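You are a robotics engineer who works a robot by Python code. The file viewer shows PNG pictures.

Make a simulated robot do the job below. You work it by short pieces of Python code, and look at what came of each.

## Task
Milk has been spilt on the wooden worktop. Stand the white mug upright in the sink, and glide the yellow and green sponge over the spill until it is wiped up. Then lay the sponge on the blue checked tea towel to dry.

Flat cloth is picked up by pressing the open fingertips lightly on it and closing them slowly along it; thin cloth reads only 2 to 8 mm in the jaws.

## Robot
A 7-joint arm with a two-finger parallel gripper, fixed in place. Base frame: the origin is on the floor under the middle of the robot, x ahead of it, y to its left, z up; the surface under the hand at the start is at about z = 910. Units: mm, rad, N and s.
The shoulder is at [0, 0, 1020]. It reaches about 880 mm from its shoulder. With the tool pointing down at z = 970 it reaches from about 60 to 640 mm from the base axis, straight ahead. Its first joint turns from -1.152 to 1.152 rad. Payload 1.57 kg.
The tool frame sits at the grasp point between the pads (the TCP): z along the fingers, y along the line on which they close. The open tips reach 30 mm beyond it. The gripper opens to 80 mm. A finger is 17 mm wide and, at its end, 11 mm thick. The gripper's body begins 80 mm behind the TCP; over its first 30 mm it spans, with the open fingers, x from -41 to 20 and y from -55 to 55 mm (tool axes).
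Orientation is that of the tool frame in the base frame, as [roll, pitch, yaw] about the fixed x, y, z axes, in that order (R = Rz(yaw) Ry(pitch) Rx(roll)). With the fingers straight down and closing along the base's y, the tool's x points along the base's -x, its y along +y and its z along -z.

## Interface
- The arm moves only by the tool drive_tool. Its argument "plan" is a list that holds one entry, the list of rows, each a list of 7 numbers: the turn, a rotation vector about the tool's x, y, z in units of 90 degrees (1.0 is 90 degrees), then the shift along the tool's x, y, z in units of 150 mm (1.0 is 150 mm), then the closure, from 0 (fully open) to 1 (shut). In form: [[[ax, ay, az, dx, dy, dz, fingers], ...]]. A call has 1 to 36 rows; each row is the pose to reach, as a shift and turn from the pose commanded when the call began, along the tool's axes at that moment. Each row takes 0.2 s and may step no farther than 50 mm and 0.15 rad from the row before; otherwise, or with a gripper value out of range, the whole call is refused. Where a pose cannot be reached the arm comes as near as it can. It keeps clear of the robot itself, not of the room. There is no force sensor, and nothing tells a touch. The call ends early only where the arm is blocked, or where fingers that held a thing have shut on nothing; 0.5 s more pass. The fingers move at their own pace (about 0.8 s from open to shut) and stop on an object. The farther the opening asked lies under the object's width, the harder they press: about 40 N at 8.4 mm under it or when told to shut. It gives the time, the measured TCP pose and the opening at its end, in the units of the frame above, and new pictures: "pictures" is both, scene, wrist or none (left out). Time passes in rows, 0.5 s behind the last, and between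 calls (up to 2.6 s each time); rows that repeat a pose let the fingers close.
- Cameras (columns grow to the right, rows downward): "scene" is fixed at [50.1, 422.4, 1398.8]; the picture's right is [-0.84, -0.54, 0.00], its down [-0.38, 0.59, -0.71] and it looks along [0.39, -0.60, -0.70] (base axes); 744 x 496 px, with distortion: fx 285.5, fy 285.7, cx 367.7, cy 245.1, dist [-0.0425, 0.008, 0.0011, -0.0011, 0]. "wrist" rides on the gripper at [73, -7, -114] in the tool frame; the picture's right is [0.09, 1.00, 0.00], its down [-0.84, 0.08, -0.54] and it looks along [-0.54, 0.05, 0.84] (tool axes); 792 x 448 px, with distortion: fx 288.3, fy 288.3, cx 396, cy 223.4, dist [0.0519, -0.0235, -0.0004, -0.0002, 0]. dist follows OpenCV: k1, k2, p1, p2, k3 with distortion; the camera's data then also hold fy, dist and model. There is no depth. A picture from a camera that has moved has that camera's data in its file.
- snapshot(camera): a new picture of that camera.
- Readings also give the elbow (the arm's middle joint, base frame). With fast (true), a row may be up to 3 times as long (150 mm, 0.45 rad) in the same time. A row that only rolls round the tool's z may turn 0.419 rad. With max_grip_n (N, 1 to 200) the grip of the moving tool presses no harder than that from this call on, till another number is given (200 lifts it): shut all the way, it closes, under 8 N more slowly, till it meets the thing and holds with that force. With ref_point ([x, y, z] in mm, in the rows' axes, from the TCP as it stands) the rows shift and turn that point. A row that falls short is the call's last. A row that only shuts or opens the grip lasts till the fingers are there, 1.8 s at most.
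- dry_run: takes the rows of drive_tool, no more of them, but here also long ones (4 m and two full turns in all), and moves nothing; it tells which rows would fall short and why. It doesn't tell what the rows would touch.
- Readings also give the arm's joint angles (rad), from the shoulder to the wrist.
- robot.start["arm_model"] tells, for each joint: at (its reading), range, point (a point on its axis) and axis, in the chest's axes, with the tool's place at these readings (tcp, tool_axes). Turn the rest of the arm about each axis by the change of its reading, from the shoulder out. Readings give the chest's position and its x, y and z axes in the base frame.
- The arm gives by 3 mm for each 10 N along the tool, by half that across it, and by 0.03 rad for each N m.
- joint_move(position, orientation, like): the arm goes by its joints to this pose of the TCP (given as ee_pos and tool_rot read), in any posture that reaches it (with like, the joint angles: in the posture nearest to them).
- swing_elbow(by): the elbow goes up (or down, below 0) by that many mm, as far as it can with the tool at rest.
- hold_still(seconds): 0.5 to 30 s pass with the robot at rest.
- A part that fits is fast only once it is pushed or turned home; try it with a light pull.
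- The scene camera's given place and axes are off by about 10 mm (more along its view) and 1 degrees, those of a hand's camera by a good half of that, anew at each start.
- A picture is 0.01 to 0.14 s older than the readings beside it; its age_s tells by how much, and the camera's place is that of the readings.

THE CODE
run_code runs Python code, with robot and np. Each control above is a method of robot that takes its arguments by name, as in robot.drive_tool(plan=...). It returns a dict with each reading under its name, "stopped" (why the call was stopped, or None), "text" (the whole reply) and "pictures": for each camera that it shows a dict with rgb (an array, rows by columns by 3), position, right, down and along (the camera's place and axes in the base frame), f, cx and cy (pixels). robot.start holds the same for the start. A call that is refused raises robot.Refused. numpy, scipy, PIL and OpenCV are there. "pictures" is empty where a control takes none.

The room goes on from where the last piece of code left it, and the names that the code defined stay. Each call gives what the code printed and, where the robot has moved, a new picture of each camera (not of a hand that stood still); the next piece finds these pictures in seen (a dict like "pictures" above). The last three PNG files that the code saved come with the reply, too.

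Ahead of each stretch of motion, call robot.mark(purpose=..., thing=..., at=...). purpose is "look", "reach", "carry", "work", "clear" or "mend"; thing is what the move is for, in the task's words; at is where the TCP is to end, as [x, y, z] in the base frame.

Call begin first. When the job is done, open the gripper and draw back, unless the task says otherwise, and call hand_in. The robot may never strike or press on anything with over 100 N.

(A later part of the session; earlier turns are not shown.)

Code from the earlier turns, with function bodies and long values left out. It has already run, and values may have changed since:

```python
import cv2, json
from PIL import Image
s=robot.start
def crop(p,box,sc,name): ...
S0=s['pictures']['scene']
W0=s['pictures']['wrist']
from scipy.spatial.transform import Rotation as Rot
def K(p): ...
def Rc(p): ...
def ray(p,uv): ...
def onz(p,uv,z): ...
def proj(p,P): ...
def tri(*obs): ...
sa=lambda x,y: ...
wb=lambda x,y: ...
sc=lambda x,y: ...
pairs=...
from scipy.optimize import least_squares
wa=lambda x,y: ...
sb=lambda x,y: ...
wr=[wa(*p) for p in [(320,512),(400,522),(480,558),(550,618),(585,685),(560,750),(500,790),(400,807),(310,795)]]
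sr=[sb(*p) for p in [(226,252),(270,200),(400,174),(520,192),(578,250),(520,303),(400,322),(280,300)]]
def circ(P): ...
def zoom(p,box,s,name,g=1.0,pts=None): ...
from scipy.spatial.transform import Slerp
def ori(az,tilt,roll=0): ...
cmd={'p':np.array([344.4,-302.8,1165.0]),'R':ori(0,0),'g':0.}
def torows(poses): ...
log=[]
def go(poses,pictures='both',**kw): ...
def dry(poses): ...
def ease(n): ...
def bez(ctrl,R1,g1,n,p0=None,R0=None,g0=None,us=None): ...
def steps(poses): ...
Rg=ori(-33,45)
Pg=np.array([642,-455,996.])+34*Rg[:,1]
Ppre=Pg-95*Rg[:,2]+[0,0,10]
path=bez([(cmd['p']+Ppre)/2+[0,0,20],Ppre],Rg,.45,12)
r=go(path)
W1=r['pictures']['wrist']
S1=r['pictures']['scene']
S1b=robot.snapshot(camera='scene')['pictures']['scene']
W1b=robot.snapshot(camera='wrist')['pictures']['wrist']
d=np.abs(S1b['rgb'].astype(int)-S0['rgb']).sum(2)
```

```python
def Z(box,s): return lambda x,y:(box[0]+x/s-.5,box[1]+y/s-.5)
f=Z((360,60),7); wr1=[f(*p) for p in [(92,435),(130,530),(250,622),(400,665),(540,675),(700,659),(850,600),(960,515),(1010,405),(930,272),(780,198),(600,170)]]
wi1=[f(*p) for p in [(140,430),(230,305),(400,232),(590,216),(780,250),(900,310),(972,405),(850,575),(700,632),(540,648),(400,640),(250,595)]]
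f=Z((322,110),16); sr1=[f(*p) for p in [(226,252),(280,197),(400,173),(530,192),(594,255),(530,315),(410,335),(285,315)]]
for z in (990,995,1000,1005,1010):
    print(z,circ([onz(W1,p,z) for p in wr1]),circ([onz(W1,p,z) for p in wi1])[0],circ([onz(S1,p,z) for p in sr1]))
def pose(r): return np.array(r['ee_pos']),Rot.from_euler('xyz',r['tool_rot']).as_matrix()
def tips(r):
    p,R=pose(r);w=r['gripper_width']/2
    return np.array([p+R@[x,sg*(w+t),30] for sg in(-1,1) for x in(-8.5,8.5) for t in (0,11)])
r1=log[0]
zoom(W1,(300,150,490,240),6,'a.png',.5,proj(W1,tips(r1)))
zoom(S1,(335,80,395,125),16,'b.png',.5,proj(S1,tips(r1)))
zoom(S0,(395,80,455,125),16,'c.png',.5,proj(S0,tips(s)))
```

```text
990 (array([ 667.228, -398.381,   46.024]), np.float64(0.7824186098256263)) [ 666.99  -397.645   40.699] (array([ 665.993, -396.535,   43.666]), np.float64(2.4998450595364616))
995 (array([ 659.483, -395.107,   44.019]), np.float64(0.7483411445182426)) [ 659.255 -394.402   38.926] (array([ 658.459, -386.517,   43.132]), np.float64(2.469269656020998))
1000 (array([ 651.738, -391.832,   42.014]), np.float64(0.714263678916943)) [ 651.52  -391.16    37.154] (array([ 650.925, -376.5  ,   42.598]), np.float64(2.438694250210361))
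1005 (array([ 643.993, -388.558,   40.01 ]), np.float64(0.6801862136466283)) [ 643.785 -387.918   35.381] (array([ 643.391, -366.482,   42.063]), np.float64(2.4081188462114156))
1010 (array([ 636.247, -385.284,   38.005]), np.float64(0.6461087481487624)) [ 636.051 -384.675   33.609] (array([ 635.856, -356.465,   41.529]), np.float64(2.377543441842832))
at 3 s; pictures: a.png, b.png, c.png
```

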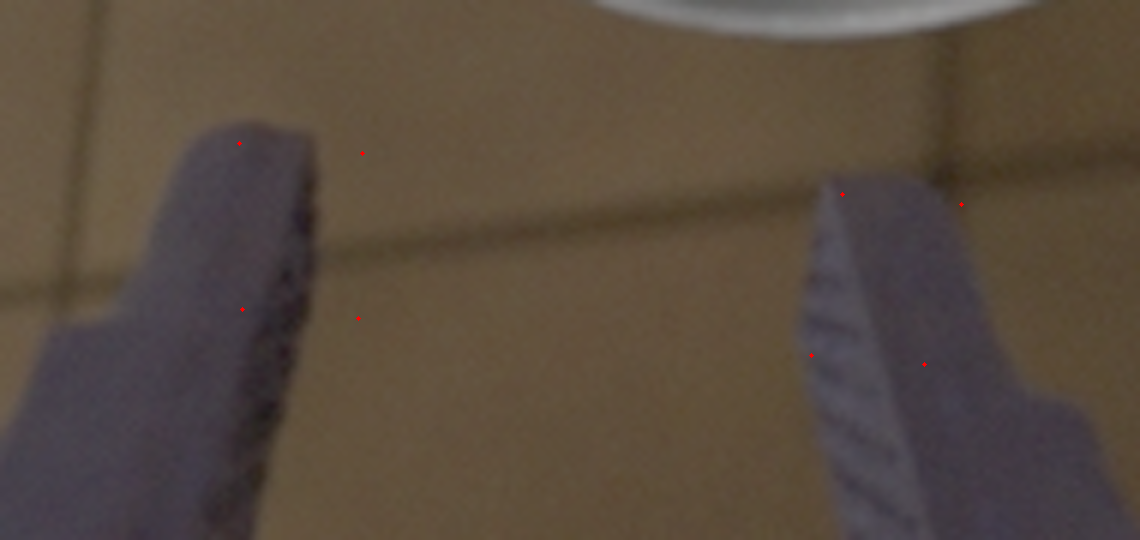

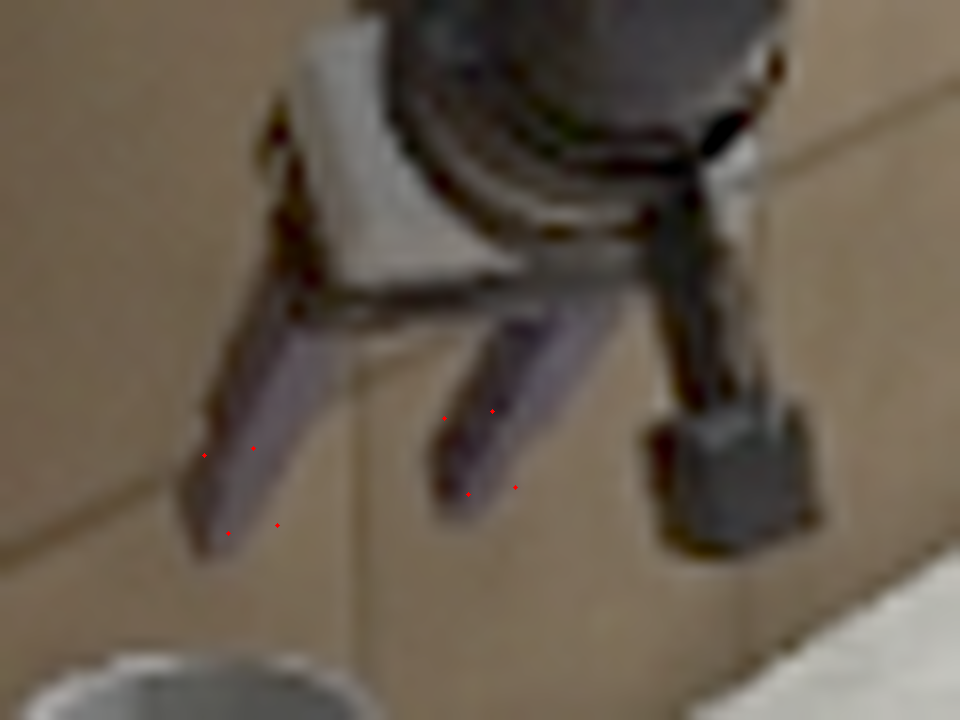

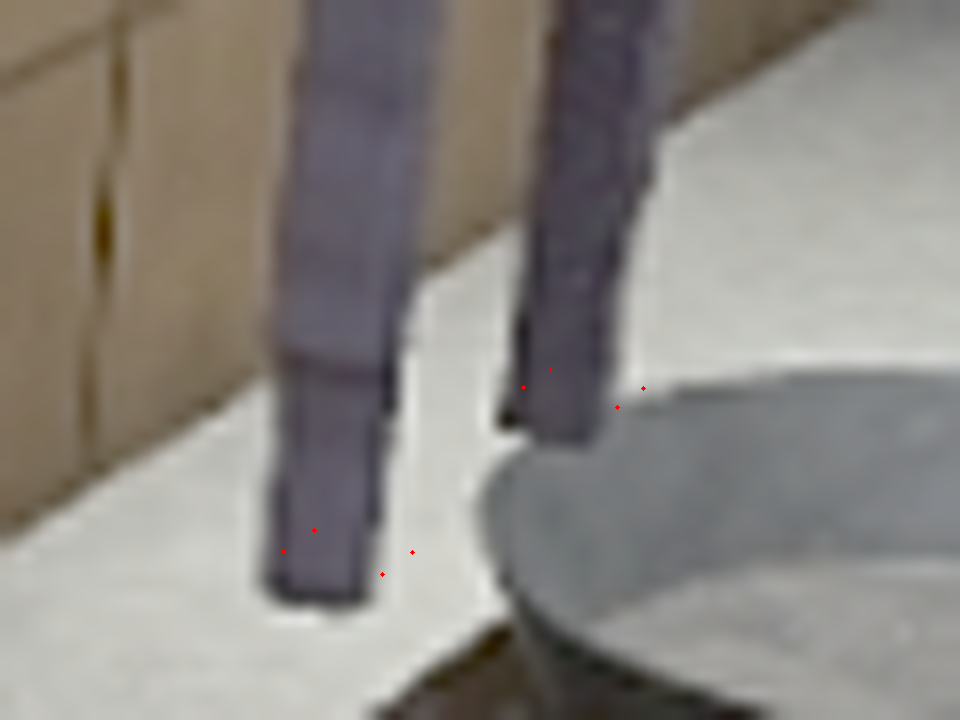

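```python
def adj(p,x):
    # x: 12 = scene(rot3,pos3), wrist(rot3,pos3) in camera axes
    d=x[:6] if p['rgb'].shape[1]==744 else x[6:12]
    R=Rc(p); R2=R@Rot.from_rotvec(d[:3]).as_matrix(); q=dict(p)
    q.update(position=np.array(p['position'])+R@d[3:],right=R2[:,0],down=R2[:,1],along=R2[:,2]); return q
def tp(r,v): p,R=pose(r); return p+R@np.array(v,float)
fa=Z((300,150),6);fb=Z((335,80),16);fc=Z((395,80),16)
known=[(W1,fa(567,152),tp(r1,[8.5,0,30]),1.5),
 (S1,fb(208,562),tp(r1,[8.5,33,30]),.8),(S1,fb(445,524),tp(r1,[8.5,-22,30]),.8),
 (S0,fc(314,604),tp(s,[0,51,30]),.6),(S0,fc(548,440),tp(s,[0,-40,30]),.6)]
feat={k:[(S0,a,sg),(W0,b,sg)] for (k,(a,b)),sg in zip(pairs.items(),[.7,1,5,99,.7,1.2,4,1.5,3]) if sg<50}
feat['corner']=[(S0,sb(185,445),.8),(W1,(385,128),15)]
feat['spot']=[(S0,sa(166,637),.7),(W0,Z((540,0),3)(88,650),.7)]
onplane=['spill','spot']
def ba(verbose=True):
    names=list(feat); X0=[tri(*[(p,uv) for p,uv,_ in feat[k]])[0] for k in names]
    def res(v):
        x=v[:12]; zt,zr,rad=v[12:15]; c0=v[15:17];c1=v[17:19]; X=v[19:].reshape(-1,3); cache={}
        def A(p):
            if id(p) not in cache: cache[id(p)]=adj(p,x)
            return cache[id(p)]
        o=[x/np.array([.012]*3+[7,7,12]+[.007]*3+[4,4,6]),[(zt-910)/4]]
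        for p,uv,P,sg in known: o.append((proj(A(p),P)[0]-uv)/sg)
        for k,P in zip(names,X):
            for p,uv,sg in feat[k]: o.append((proj(A(p),P)[0]-uv)/sg)
            if k in onplane: o.append([(P[2]-zt)/.7])
        for p,pts,c,sg,ex in((W0,wr,c0,1.5,.5),(S0,sr,c0,3.5,1.5),(W1,wr1,c1,.8,.2),(S1,sr1,c1,3.5,1.5)):
            o.append([(np.linalg.norm(onz(A(p),u,zr)[:2]-c)-rad-ex)/sg for u in pts])
        return np.concatenate(o)
    sol=least_squares(res,np.r_[np.zeros(12),910,1000,41,640,-455,650,-390,np.ravel(X0)],x_scale='jac',loss='soft_l1')
    v=sol.x; sd=np.sqrt(np.diag(np.linalg.inv(sol.jac.T@sol.jac)))
    if verbose:
        print('cams',v[:12]); print('zt,zr,rad,c0,c1',v[12:19],sd[12:19],'cost',sol.cost)
        for k,P,e in zip(names,v[19:].reshape(-1,3),sd[19:].reshape(-1,3)): print(k,P.round(1),e.round(1))
    return v
v=ba()
```

```text
cams [ 0.008  0.007 -0.008  2.455 -0.6    3.638 -0.006 -0.002  0.003  3.726  1.353 -2.239]
zt,zr,rad,c0,c1 [ 909.041 1003.76    41.511  641.487 -453.393  651.068 -387.234] [2.666 1.881 0.748 3.259 2.86  3.137 1.925] cost 10.487669435220825
spill [ 587.5 -209.   908.9] [3.4 2.4 2.7]
towel far R [ 478.  -384.3  919.8] [3.7 2.7 5.4]
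towel far L [ 479.5 -153.1  919.1] [10.6  8.1 14.9]
sponge top [340.1 -33.8 938.2] [2.7 3.3 3.2]
drain [471.5 287.2 736.4] [5.3 5.9 6.5]
sink corner [224.5  26.  913.7] [4.4 7.5 7.9]
plug [670.9 382.7 927.1] [6.9 6.2 5.7]
tapbase [678.8 288.8 911.1] [8.5 7.5 7.2]
corner [ 733.1 -487.2  924.7] [32.3 41.5 22.3]
spot [478.  -27.4 909.1] [3.  3.1 2.7]
at 3 s; pictures: none, as the robot has not moved
```

```python
X=v[:12]; mugc=np.array([651,-387.2]); 
az=-28; Rg=ori(az,45); hd=np.array([np.cos(np.radians(az)),np.sin(np.radians(az)),0])
Pg=np.r_[mugc,998]+35.3*Rg[:,1]-5*hd-[.8,.3,.7]
c1=Pg-55*hd+[0,0,72]; c2=Pg-38*hd+[0,0,55]
path=bez([c1,c2,Pg],Rg,.45,11); steps(path)
for p,R,g in path: d=p-np.r_[mugc,1004]; print(round(d@hd),round(d@Rg[:,1]),round(d[2]-27),end=' | ')
robot.mark(purpose='reach',thing='white mug',at=[float(x) for x in Pg])
r2=r=go(path); W2=r['pictures']['wrist']; S2=r['pictures']['scene']
th=np.linspace(0,2*np.pi,36); ring=lambda c,z,rad=41.5:np.c_[c[0]+rad*np.cos(th),c[1]+rad*np.sin(th),np.full(36,z)]
zoom(W2,(200,40,520,330),3,'a.png',.6,proj(adj(W2,X),ring(mugc,1004)))
zoom(S2,(305,85,395,170),11,'b.png',.6)
```

```text
11 rows; max step 16.6 0.011867189880201945
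-41 -20 42 | -45 -10 41 | -48 2 39 | -49 14 34 | -47 24 28 | -42 30 18 | -34 33 6 | -24 34 -7 | -15 35 -20 | -8 35 -30 | -6 35 -34 | t 5.7 pos [662.2, -353.0, 996.2] err [-0.2  1.  -1.1] rot err [-0.001  0.003 -0.   ] w 43.9 stopped None q [0.492, 0.888, 0.063, 0.953, 0.009, 0.456, -0.012]
at 6 s; pictures: scene, wrist, a.png, b.png
```

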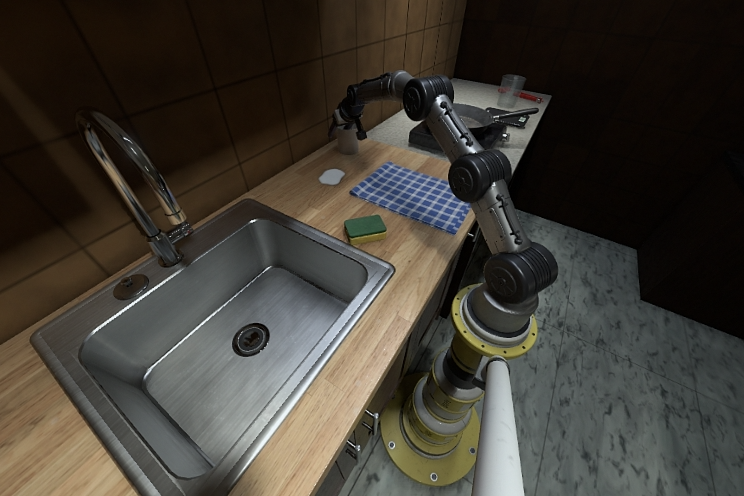

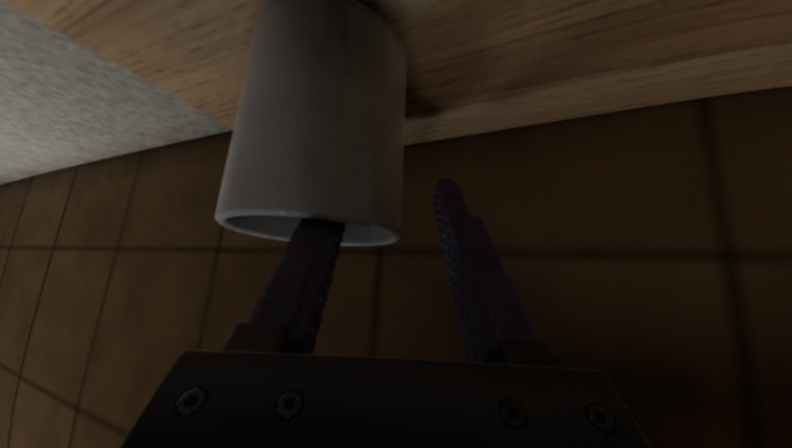

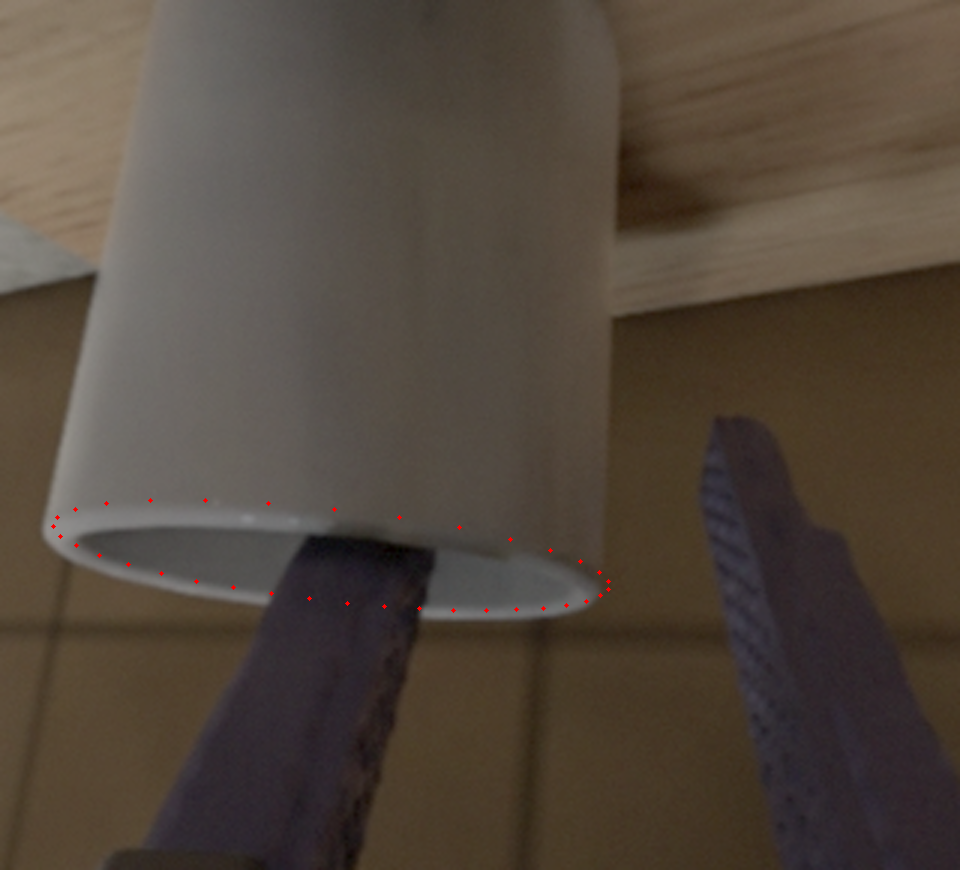

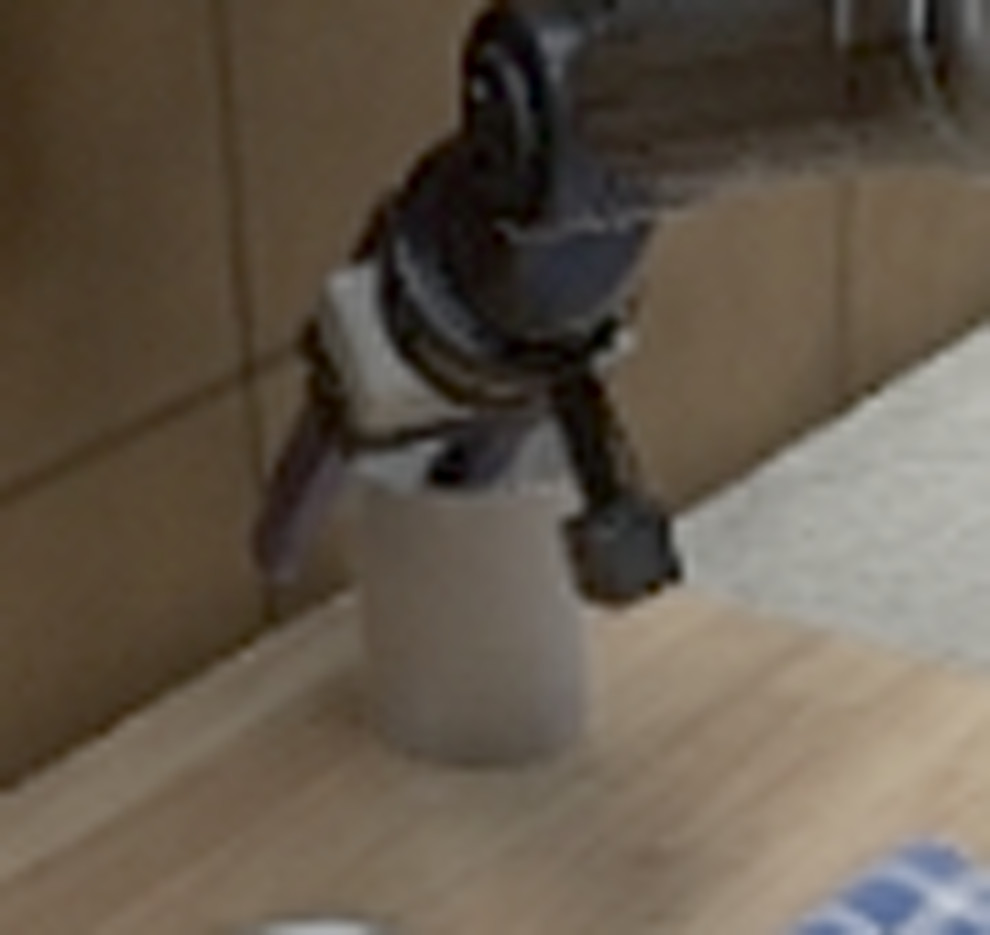

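```python
r3=r=go([(cmd['p'],cmd['R'],1.0)],max_grip_n=35); W3=r['pictures']['wrist']; S3=r['pictures']['scene']
zoom(W3,(200,0,520,330),3,'a.png',.6,proj(adj(W3,X),np.r_[ring(mugc,1004),ring(mugc,909)]))
```

```text
t 7.0 pos [661.7, -354.0, 997.3] err [-0.7 -0.   0. ] rot err [-0.009  0.003 -0.003] w 13.0 stopped None q [0.489, 0.883, 0.065, 0.958, -0.017, 0.45, 0.012]
at 7 s; pictures: scene, wrist, a.png
```

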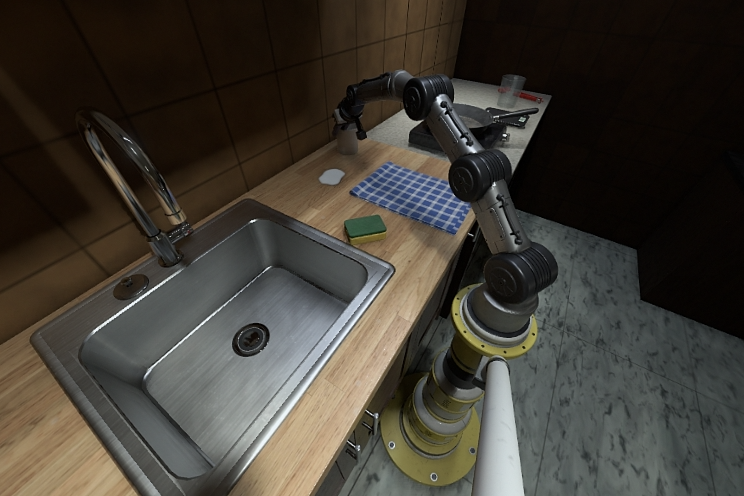

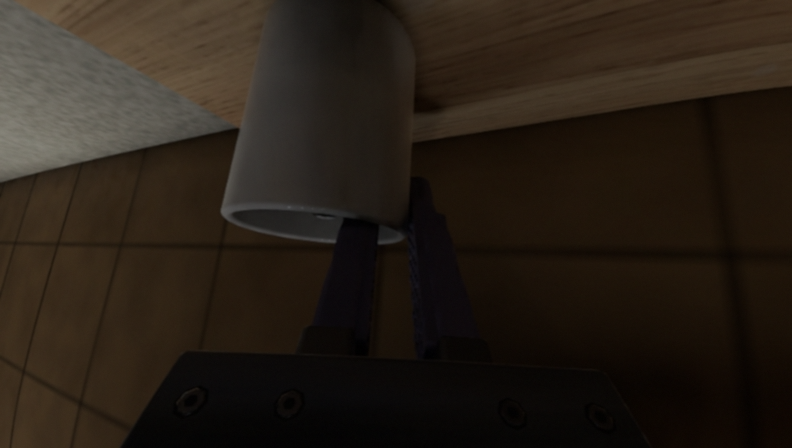

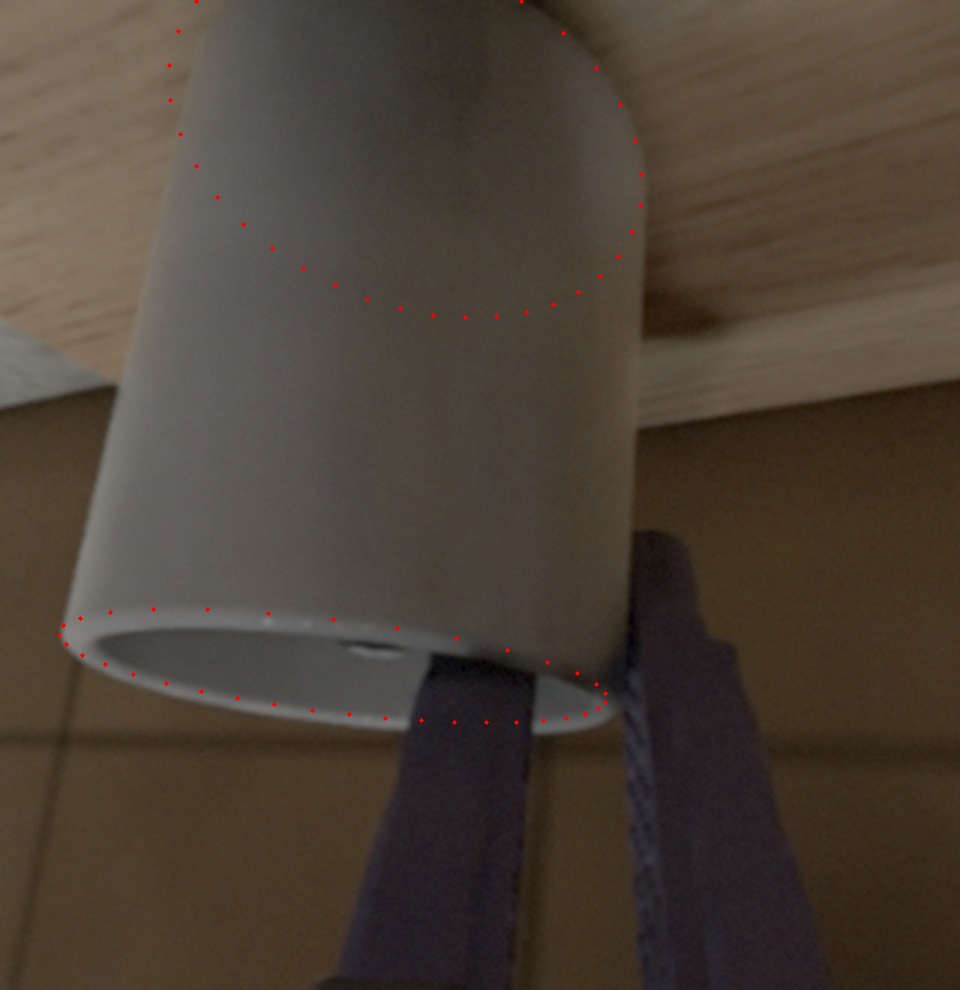

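```python
def rounded(pts,rads):
    pts=[np.array(p,float) for p in pts]; out=[pts[0]]
    for a,b,c,rr in zip(pts,pts[1:],pts[2:],rads):
        r1_,r2_=(rr,rr) if np.isscalar(rr) else rr
        p=b+(a-b)/np.linalg.norm(a-b)*r1_; q=b+(c-b)/np.linalg.norm(c-b)*r2_
        out+=[(1-u)**2*p+2*u*(1-u)*b+u*u*q for u in np.linspace(0,1,30)]
    out.append(pts[-1]); return np.array(out)
def prof(n,a=.25,b=.25):
    t=np.linspace(0,1,2001); vv=np.sin(np.pi/2*np.clip(t/a,0,1))*np.sin(np.pi/2*np.clip((1-t)/b,0,1)); c=np.cumsum(vv); c/=c[-1]
    return np.interp(np.arange(1,n+1)/n,t,c)
def flow(pts,rads,R1,g1,n,rspan=(0,1),gspan=(0,1),a=.25,b=.25):
    C=rounded([cmd['p'],*pts],rads); L=np.r_[0,np.cumsum(np.linalg.norm(np.diff(C,axis=0),axis=1))]; L/=L[-1]
    sl=Slerp([0,1],Rot.from_matrix([cmd['R'],R1])); out=[]
    for u in prof(n,a,b):
        w=np.clip((u-rspan[0])/(rspan[1]-rspan[0]),0,1); h=np.clip((u-gspan[0])/(gspan[1]-gspan[0]),0,1)
        out.append((np.array([np.interp(u,L,C[:,i]) for i in range(3)]),sl(w).as_matrix(),cmd['g']+(g1-cmd['g'])*h))
    return out
SA=adj(S0,X)
print('sink inner',[onz(SA,sc(*p),912).round() for p in [(640,347),(790,402),(915,470),(890,555),(540,965),(450,995),(200,690),(230,635),(440,485)]])
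print('drain',circ([onz(SA,sc(*p),738) for p in [(581,660),(600,620),(640,606),(676,635),(655,678),(615,692)]]))
Rs=ori(22,45); Ps=np.array([472,206,878.])
path=flow([Pg+[-8,4,66],[472,206,1060],Ps],[(45,80),(70,90)],Rs,1,29,rspan=(.05,.76)); steps(path); dry(path)
off=Rg.T@(np.r_[mugc,909]-Pg)
for p,R,g in path: print((p+R@off).round(),(p+R@[85,-7,-130]).round())
```

```text
sink inner [array([623.,  79., 912.]), array([432.,  56., 912.]), array([280.,  62., 912.]), array([247., 149., 912.]), array([254., 478., 912.]), array([283., 513., 912.]), array([589., 514., 912.]), array([618., 483., 912.]), array([622., 310., 912.])]
drain (array([472.281, 285.586,  46.395]), np.float64(1.3692602500681446))
29 rows; max step 33.1 0.05179327416238492
every row is in reach
[ 651. -387.  913.] [ 524. -289. 1033.]
[ 649. -386.  923.] [ 523. -288. 1043.]
[ 647. -384.  940.] [ 521. -286. 1060.]
[ 642. -373.  958.] [ 514. -278. 1078.]
[ 635. -351.  970.] [ 502. -261. 1090.]
[ 627. -322.  974.] [ 490. -239. 1094.]
[ 618. -292.  974.] [ 478. -215. 1095.]
[ 610. -261.  974.] [ 465. -192. 1094.]
[ 601. -229.  974.] [ 453. -168. 1094.]
[ 593. -198.  974.] [ 442. -144. 1094.]
[ 584. -167.  974.] [ 431. -121. 1094.]
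[ 576. -135.  974.] [ 420.  -97. 1094.]
[ 567. -103.  973.] [ 410.  -74. 1093.]
[559. -72. 973.] [ 400.  -50. 1093.]
[550. -40. 973.] [ 391.  -27. 1093.]
[542.  -8. 973.] [ 382.   -3. 1093.]
[533.  24. 973.] [ 373.   21. 1093.]
[524.  56. 972.] [ 365.   45. 1093.]
[516.  88. 972.] [ 357.   68. 1092.]
[507. 120. 971.] [ 350.   92. 1091.]
[499. 150. 959.] [ 342.  117. 1079.]
[493. 168. 933.] [ 336.  135. 1053.]
[490. 175. 901.] [ 334.  142. 1021.]
[490. 176. 871.] [334. 143. 991.]
[490. 176. 843.] [334. 143. 963.]
[490. 176. 821.] [334. 143. 941.]
[490. 176. 804.] [334. 143. 924.]
[490. 176. 793.] [334. 143. 913.]
[490. 176. 790.] [334. 143. 910.]
at 7 s; pictures: scene, wrist
```

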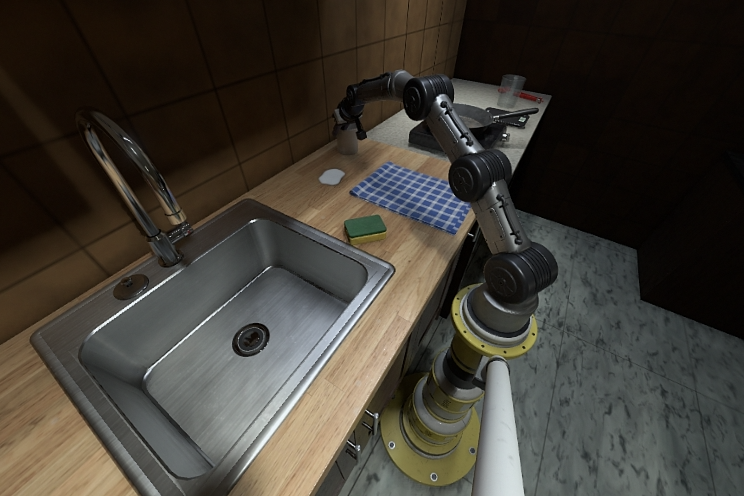

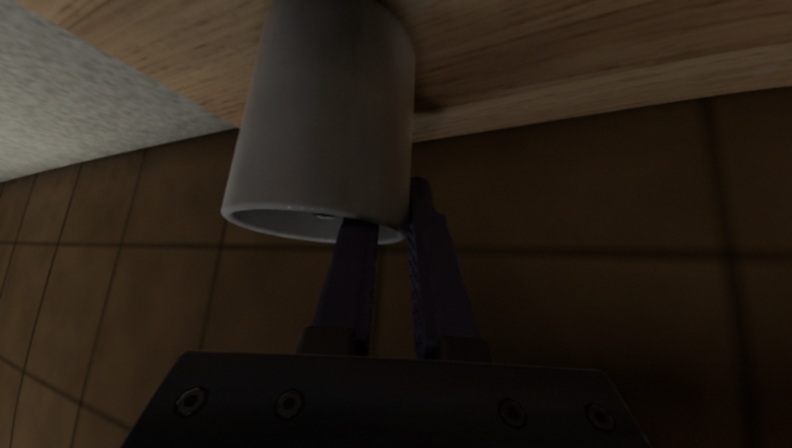

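```python
azf=lambda p:np.degrees(np.arctan2(p[1]+.5,p[0]-.2))
path=[(p,ori(azf(p),45),g) for p,R,g in path]; steps(path)
robot.mark(purpose='carry',thing='white mug',at=[472,206,828])
r4=r=go(path); W4=r['pictures']['wrist']; S4=r['pictures']['scene']
zoom(W4,(0,0,792,448),2,'a.png',.6)
zoom(S4,(190,180,400,380),5,'b.png',.7)
```

```text
29 rows; max step 33.1 0.06422398705892897
t 13.1 pos [472.6, 205.9, 878.3] err [ 0.6 -0.1  0.3] rot err [-0.001  0.001 -0.001] w 12.8 stopped None q [-0.41, 0.368, 0.48, 1.911, 0.0, -0.401, -0.002]
at 13 s; pictures: scene, wrist, a.png, b.png
```

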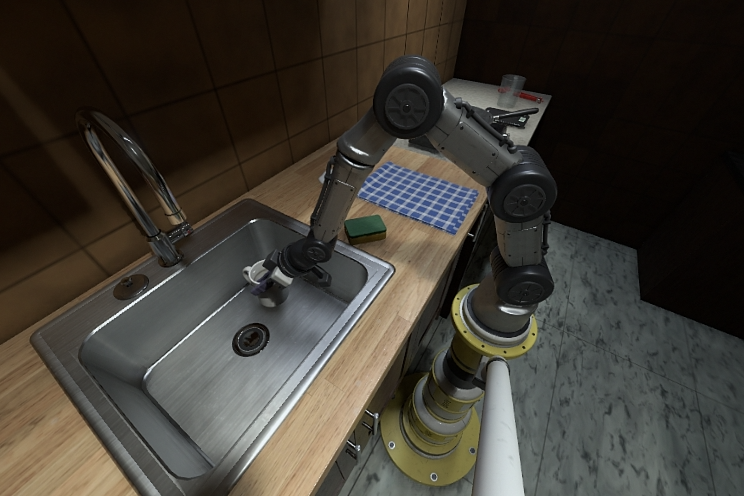

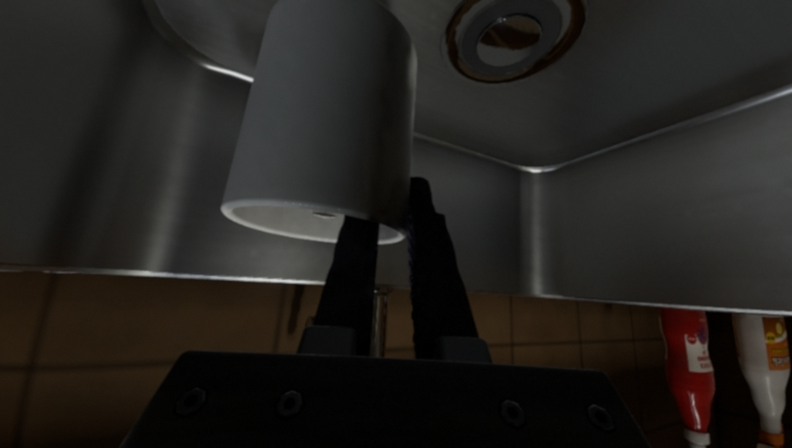

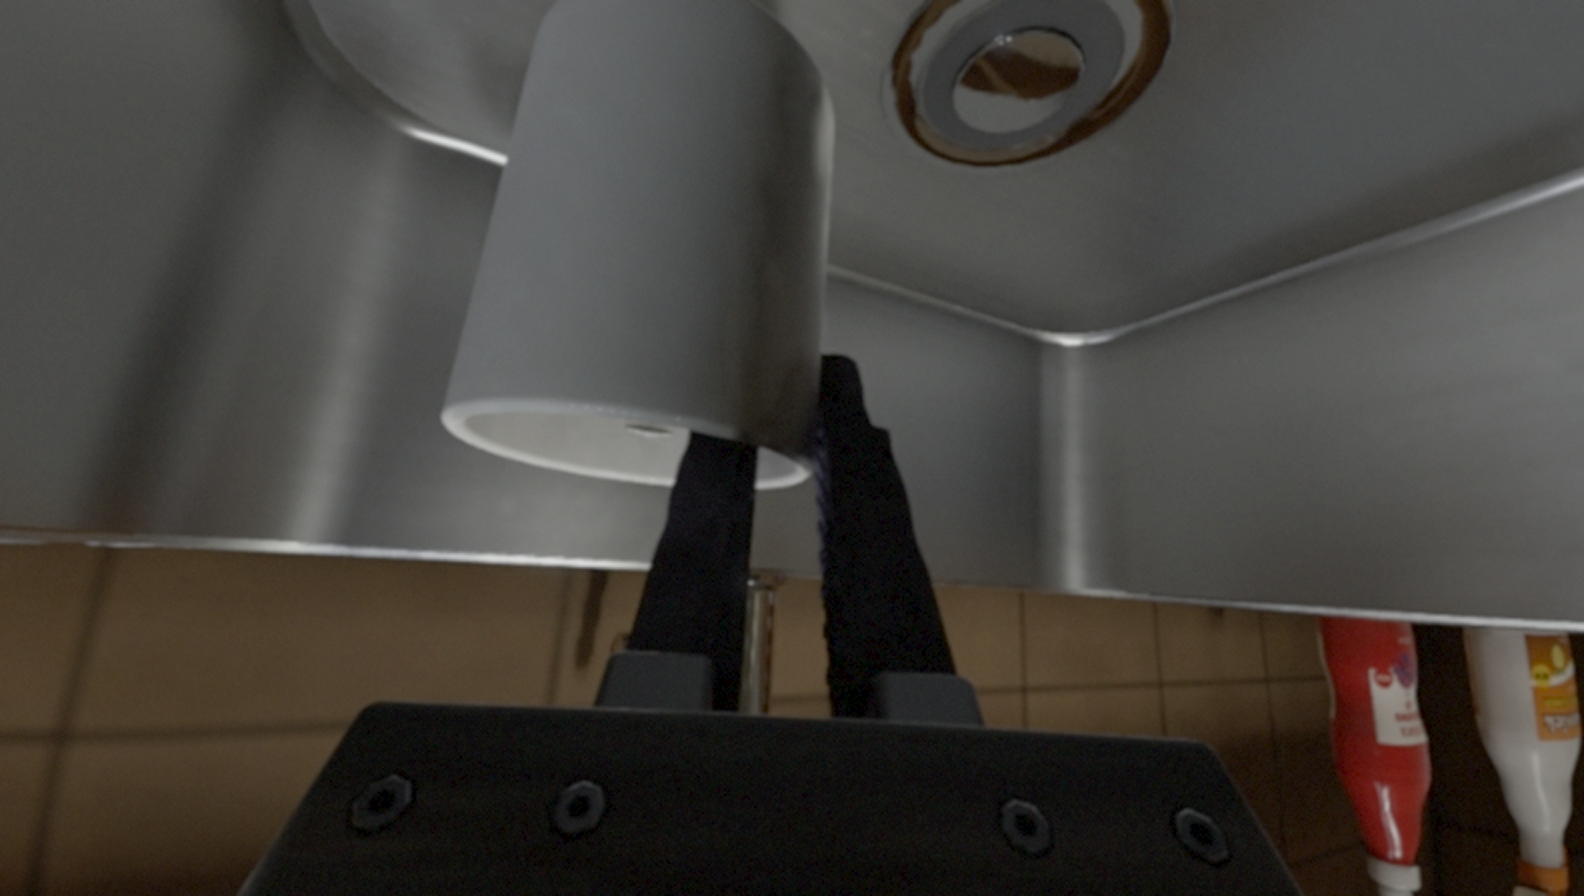

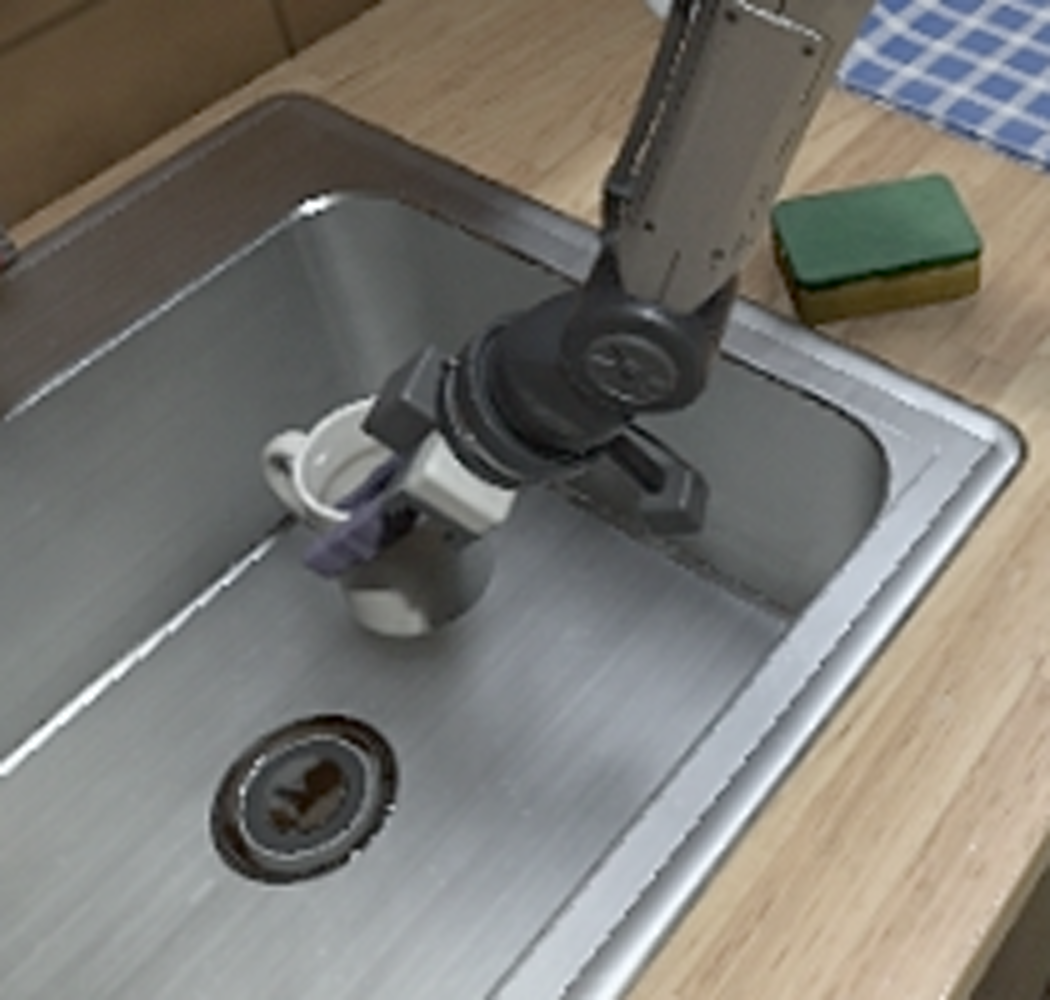

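```python
f=Z((190,180),5)
dS=[f(*p) for p in [(210,825),(232,768),(280,727),(335,713),(385,738),(399,780),(380,828),(335,868),(280,885),(230,868)]]
dW=[wb(*p) for p in [(893,85),(905,35),(930,0),(905,128),(940,158),(990,167),(1050,157),(1110,122),(1150,80),(1171,25)]]
SA=adj(S4,X);WA=adj(W4,X)
for z in (725,730,735,740,745,750):
    print(z,circ([onz(SA,p,z) for p in dS])[0],circ([onz(WA,p,z) for p in dW])[0])
for z in (735,745,755):
    print(z,'S',[onz(SA,sc(*p),z)[:2].round() for p in [(650,487),(520,595),(400,700),(400,825),(480,915)]],'\n  W',[onz(WA,wb(*p),z)[:2].round() for p in [(470,150),(900,293),(1000,323),(1200,305),(1500,210)]])
zoom(S4,(235,250,305,315),14,'a.png',.7,proj(SA,tips(r4)))
```

```text
725 [480.495 284.391  46.036] [479.528 298.715  47.209]
730 [477.287 285.391  45.694] [475.969 294.679  45.93 ]
735 [474.079 286.39   45.351] [472.41  290.643  44.651]
740 [470.871 287.389  45.008] [468.851 286.607  43.372]
745 [467.663 288.389  44.666] [465.292 282.571  42.093]
750 [464.455 289.388  44.323] [461.732 278.534  40.814]
735 S [array([615., 130.]), array([616., 309.]), array([613., 445.]), array([509., 505.]), array([395., 506.])] 
  W [array([622., 116.]), array([621., 353.]), array([618., 435.]), array([535., 512.]), array([417., 521.])]
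745 S [array([606., 135.]), array([608., 311.]), array([605., 444.]), array([502., 504.]), array([389., 504.])] 
  W [array([606., 118.]), array([605., 341.]), array([603., 418.]), array([524., 491.]), array([413., 500.])]
755 S [array([598., 139.]), array([599., 313.]), array([596., 444.]), array([495., 502.]), array([384., 503.])] 
  W [array([591., 120.]), array([589., 329.]), array([587., 402.]), array([514., 470.]), array([409., 478.])]
at 13 s; pictures: a.png
```

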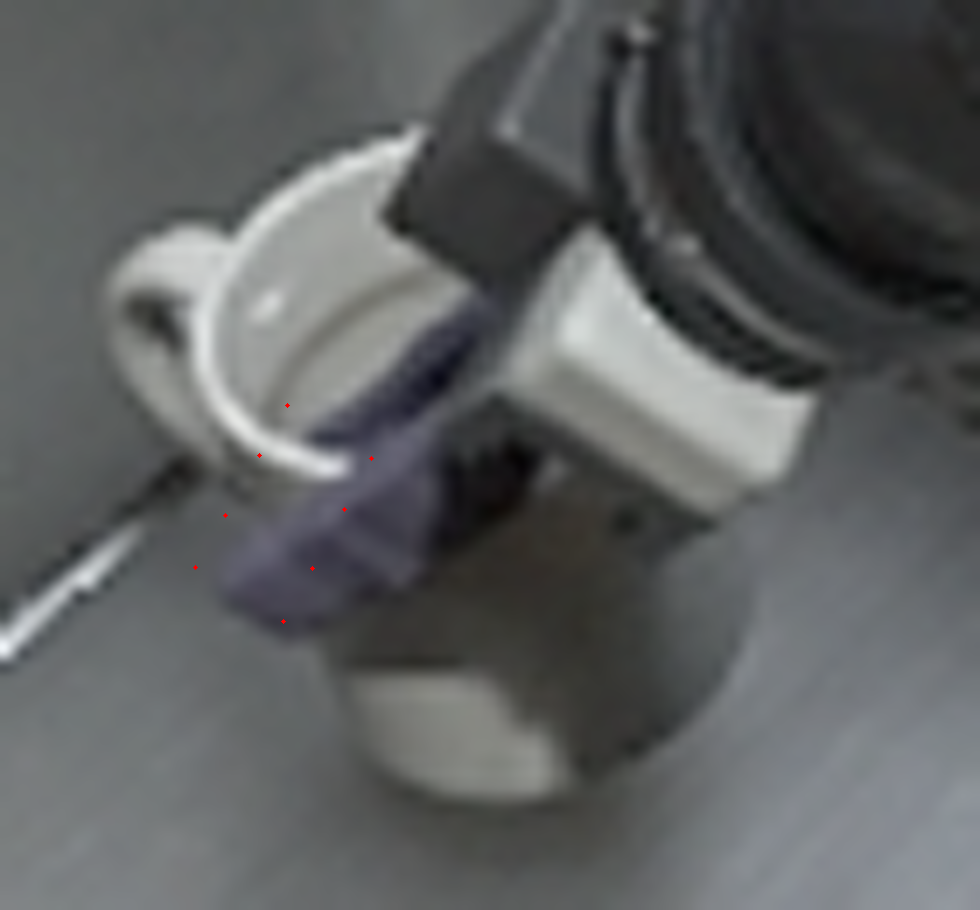

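```python
path=flow([[472,206,826]],[],cmd['R'],1,8,a=.2,b=.8); print([round(p[0][2]) for p in path])
r5=r=go(path); W5=r['pictures']['wrist']; S5=r['pictures']['scene']
Image.fromarray(np.hstack([W4['rgb'][:280,200:480],W5['rgb'][:280,200:480]])).save('t.png'); zoom(np.array(Image.open('t.png')),(0,0,560,280),3,'a.png',.55)
zoom(S5,(230,240,340,350),9,'b.png',.8)
```

```text
[873, 864, 854, 844, 837, 831, 827, 826]
t 15.1 pos [471.8, 206.4, 829.5] err [-0.2  0.4  3.5] rot err [-0.008  0.    -0.002] w 12.8 stopped None q [-0.417, 0.469, 0.545, 1.864, 0.021, -0.517, -0.019]
at 15 s; pictures: scene, wrist, t.png, a.png, b.png
```

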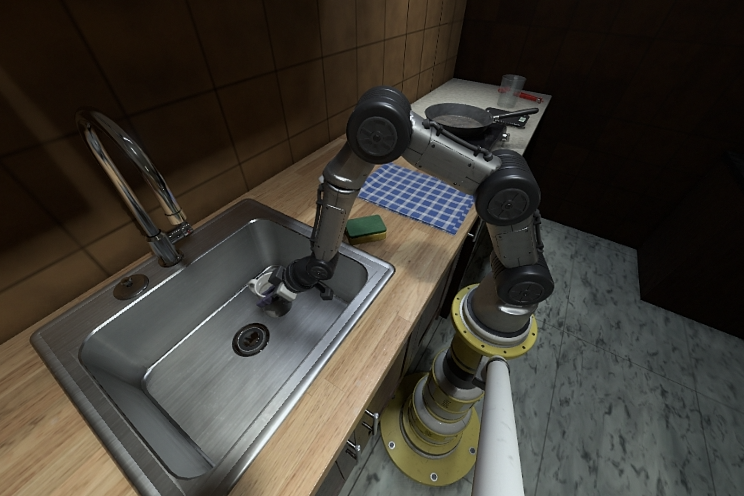

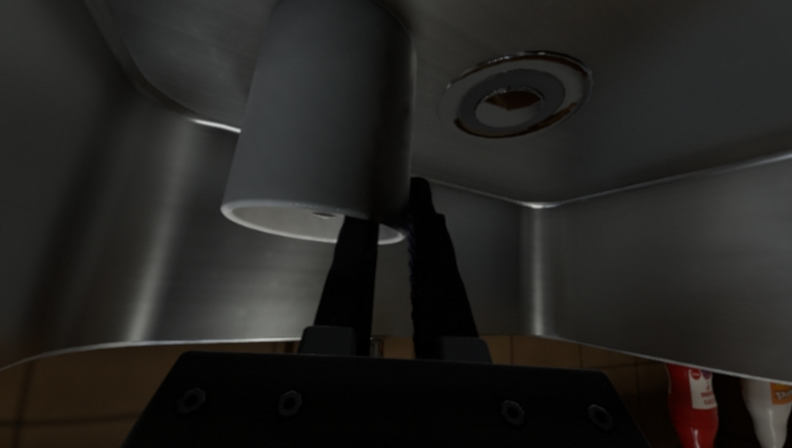

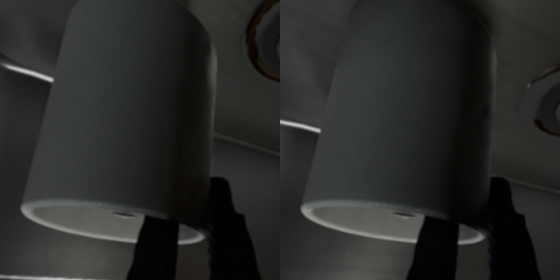

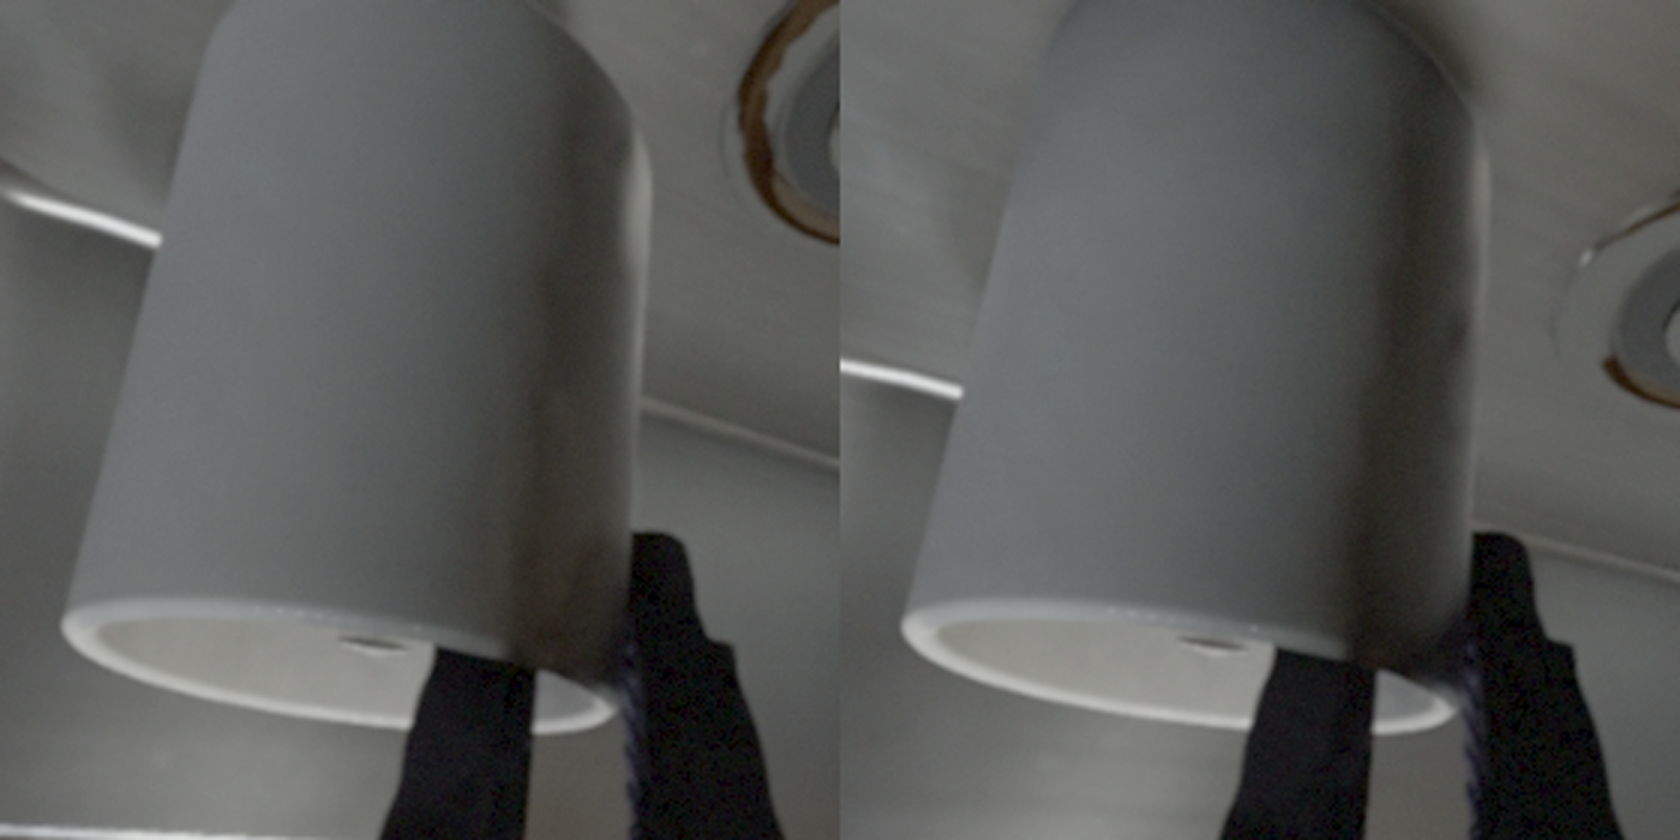

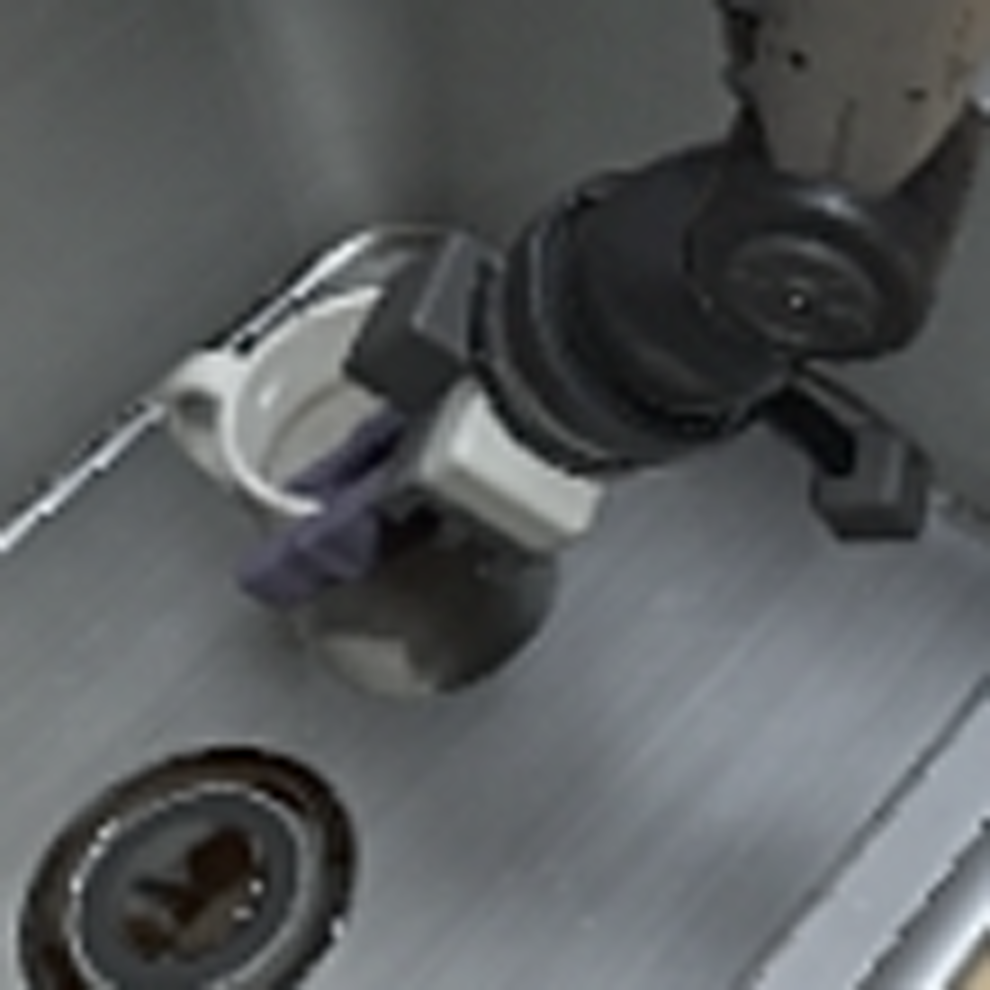

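```python
f=Z((540,0),3); WA=adj(W0,X); SA=adj(S0,X)
cw=[f(*p) for p in [(309,230),(404,424),(225,534),(124,361)]]
cs=[sa(*p) for p in [(488,700),(298,741),(267,652),(445,620)]]
for z in (935,940,945):
  for A,cc in((WA,cw),(SA,cs)):
    Q=np.array([onz(A,p,z) for p in cc])[:,:2]; E=np.roll(Q,-1,0)-Q
    print(z,Q.mean(0).round(1),np.linalg.norm(E,axis=1).round(1),np.degrees(np.arctan2(E[:,1],E[:,0])).round(1))
def ortho(p,z,xr=(250,760),yr=(-480,80),s=2,g=.7):
    xs=np.arange(xr[1],xr[0],-1/s); ys=np.arange(yr[1],yr[0],-1/s); YY,XX=np.meshgrid(ys,xs)
    A=adj(p,X); Q=(np.stack([XX,YY,np.full_like(XX,z)],-1)-A['position'])@Rc(A)
    a=Q[...,0]/Q[...,2];b=Q[...,1]/Q[...,2];r2=a*a+b*b;k1,k2,p1,p2,_=A['dist'];k=1+k1*r2+k2*r2*r2
    u=(a*k+2*p1*a*b+p2*(r2+2*a*a))*A['f']+A['cx'];w=(b*k+p1*(r2+2*b*b)+2*p2*a*b)*A['fy']+A['cy']
    u[(Q[...,2]<=0)|(r2>3)]=-9
    im=cv2.remap(p['rgb'],u.astype(np.float32),w.astype(np.float32),cv2.INTER_CUBIC); im=(255*(im/255.)**g).astype(np.uint8)
    for x in range(int(np.ceil(xr[0]/50))*50,xr[1],50):
        cv2.putText(im,str(x),(2,int((xr[1]-x)*s)+4),0,.45,(255,255,0))
        for y in range(int(np.ceil(yr[0]/50))*50,yr[1],50):
            cv2.circle(im,(int((yr[1]-y)*s),int((xr[1]-x)*s)),1,(255,0,0),-1); cv2.putText(im,str(y),(int((yr[1]-y)*s)-15,12),0,.45,(255,255,0))
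    return im
Image.fromarray(ortho(W0,909)).save('a.png');Image.fromarray(ortho(S0,909)).save('b.png')
```

```text
935 [345.2 -27.9] [97.5 68.4 98.3 65.5] [  50.   -42.  -131.7  137.2]
935 [348.3 -37.8] [96.8 69.  95.4 66.1] [  51.3  -41.2 -130.3  140. ]
940 [344.1 -31.9] [96.  67.4 96.9 64.5] [  50.   -42.  -131.7  137.2]
940 [345.1 -32.8] [95.8 68.2 94.3 65.4] [  51.3  -41.2 -130.3  140. ]
945 [343.1 -35.9] [94.6 66.4 95.5 63.6] [  50.   -42.  -131.7  137.2]
945 [341.8 -27.9] [94.7 67.5 93.3 64.7] [  51.3  -41.2 -130.3  140. ]
at 15 s; pictures: a.png, b.png
```

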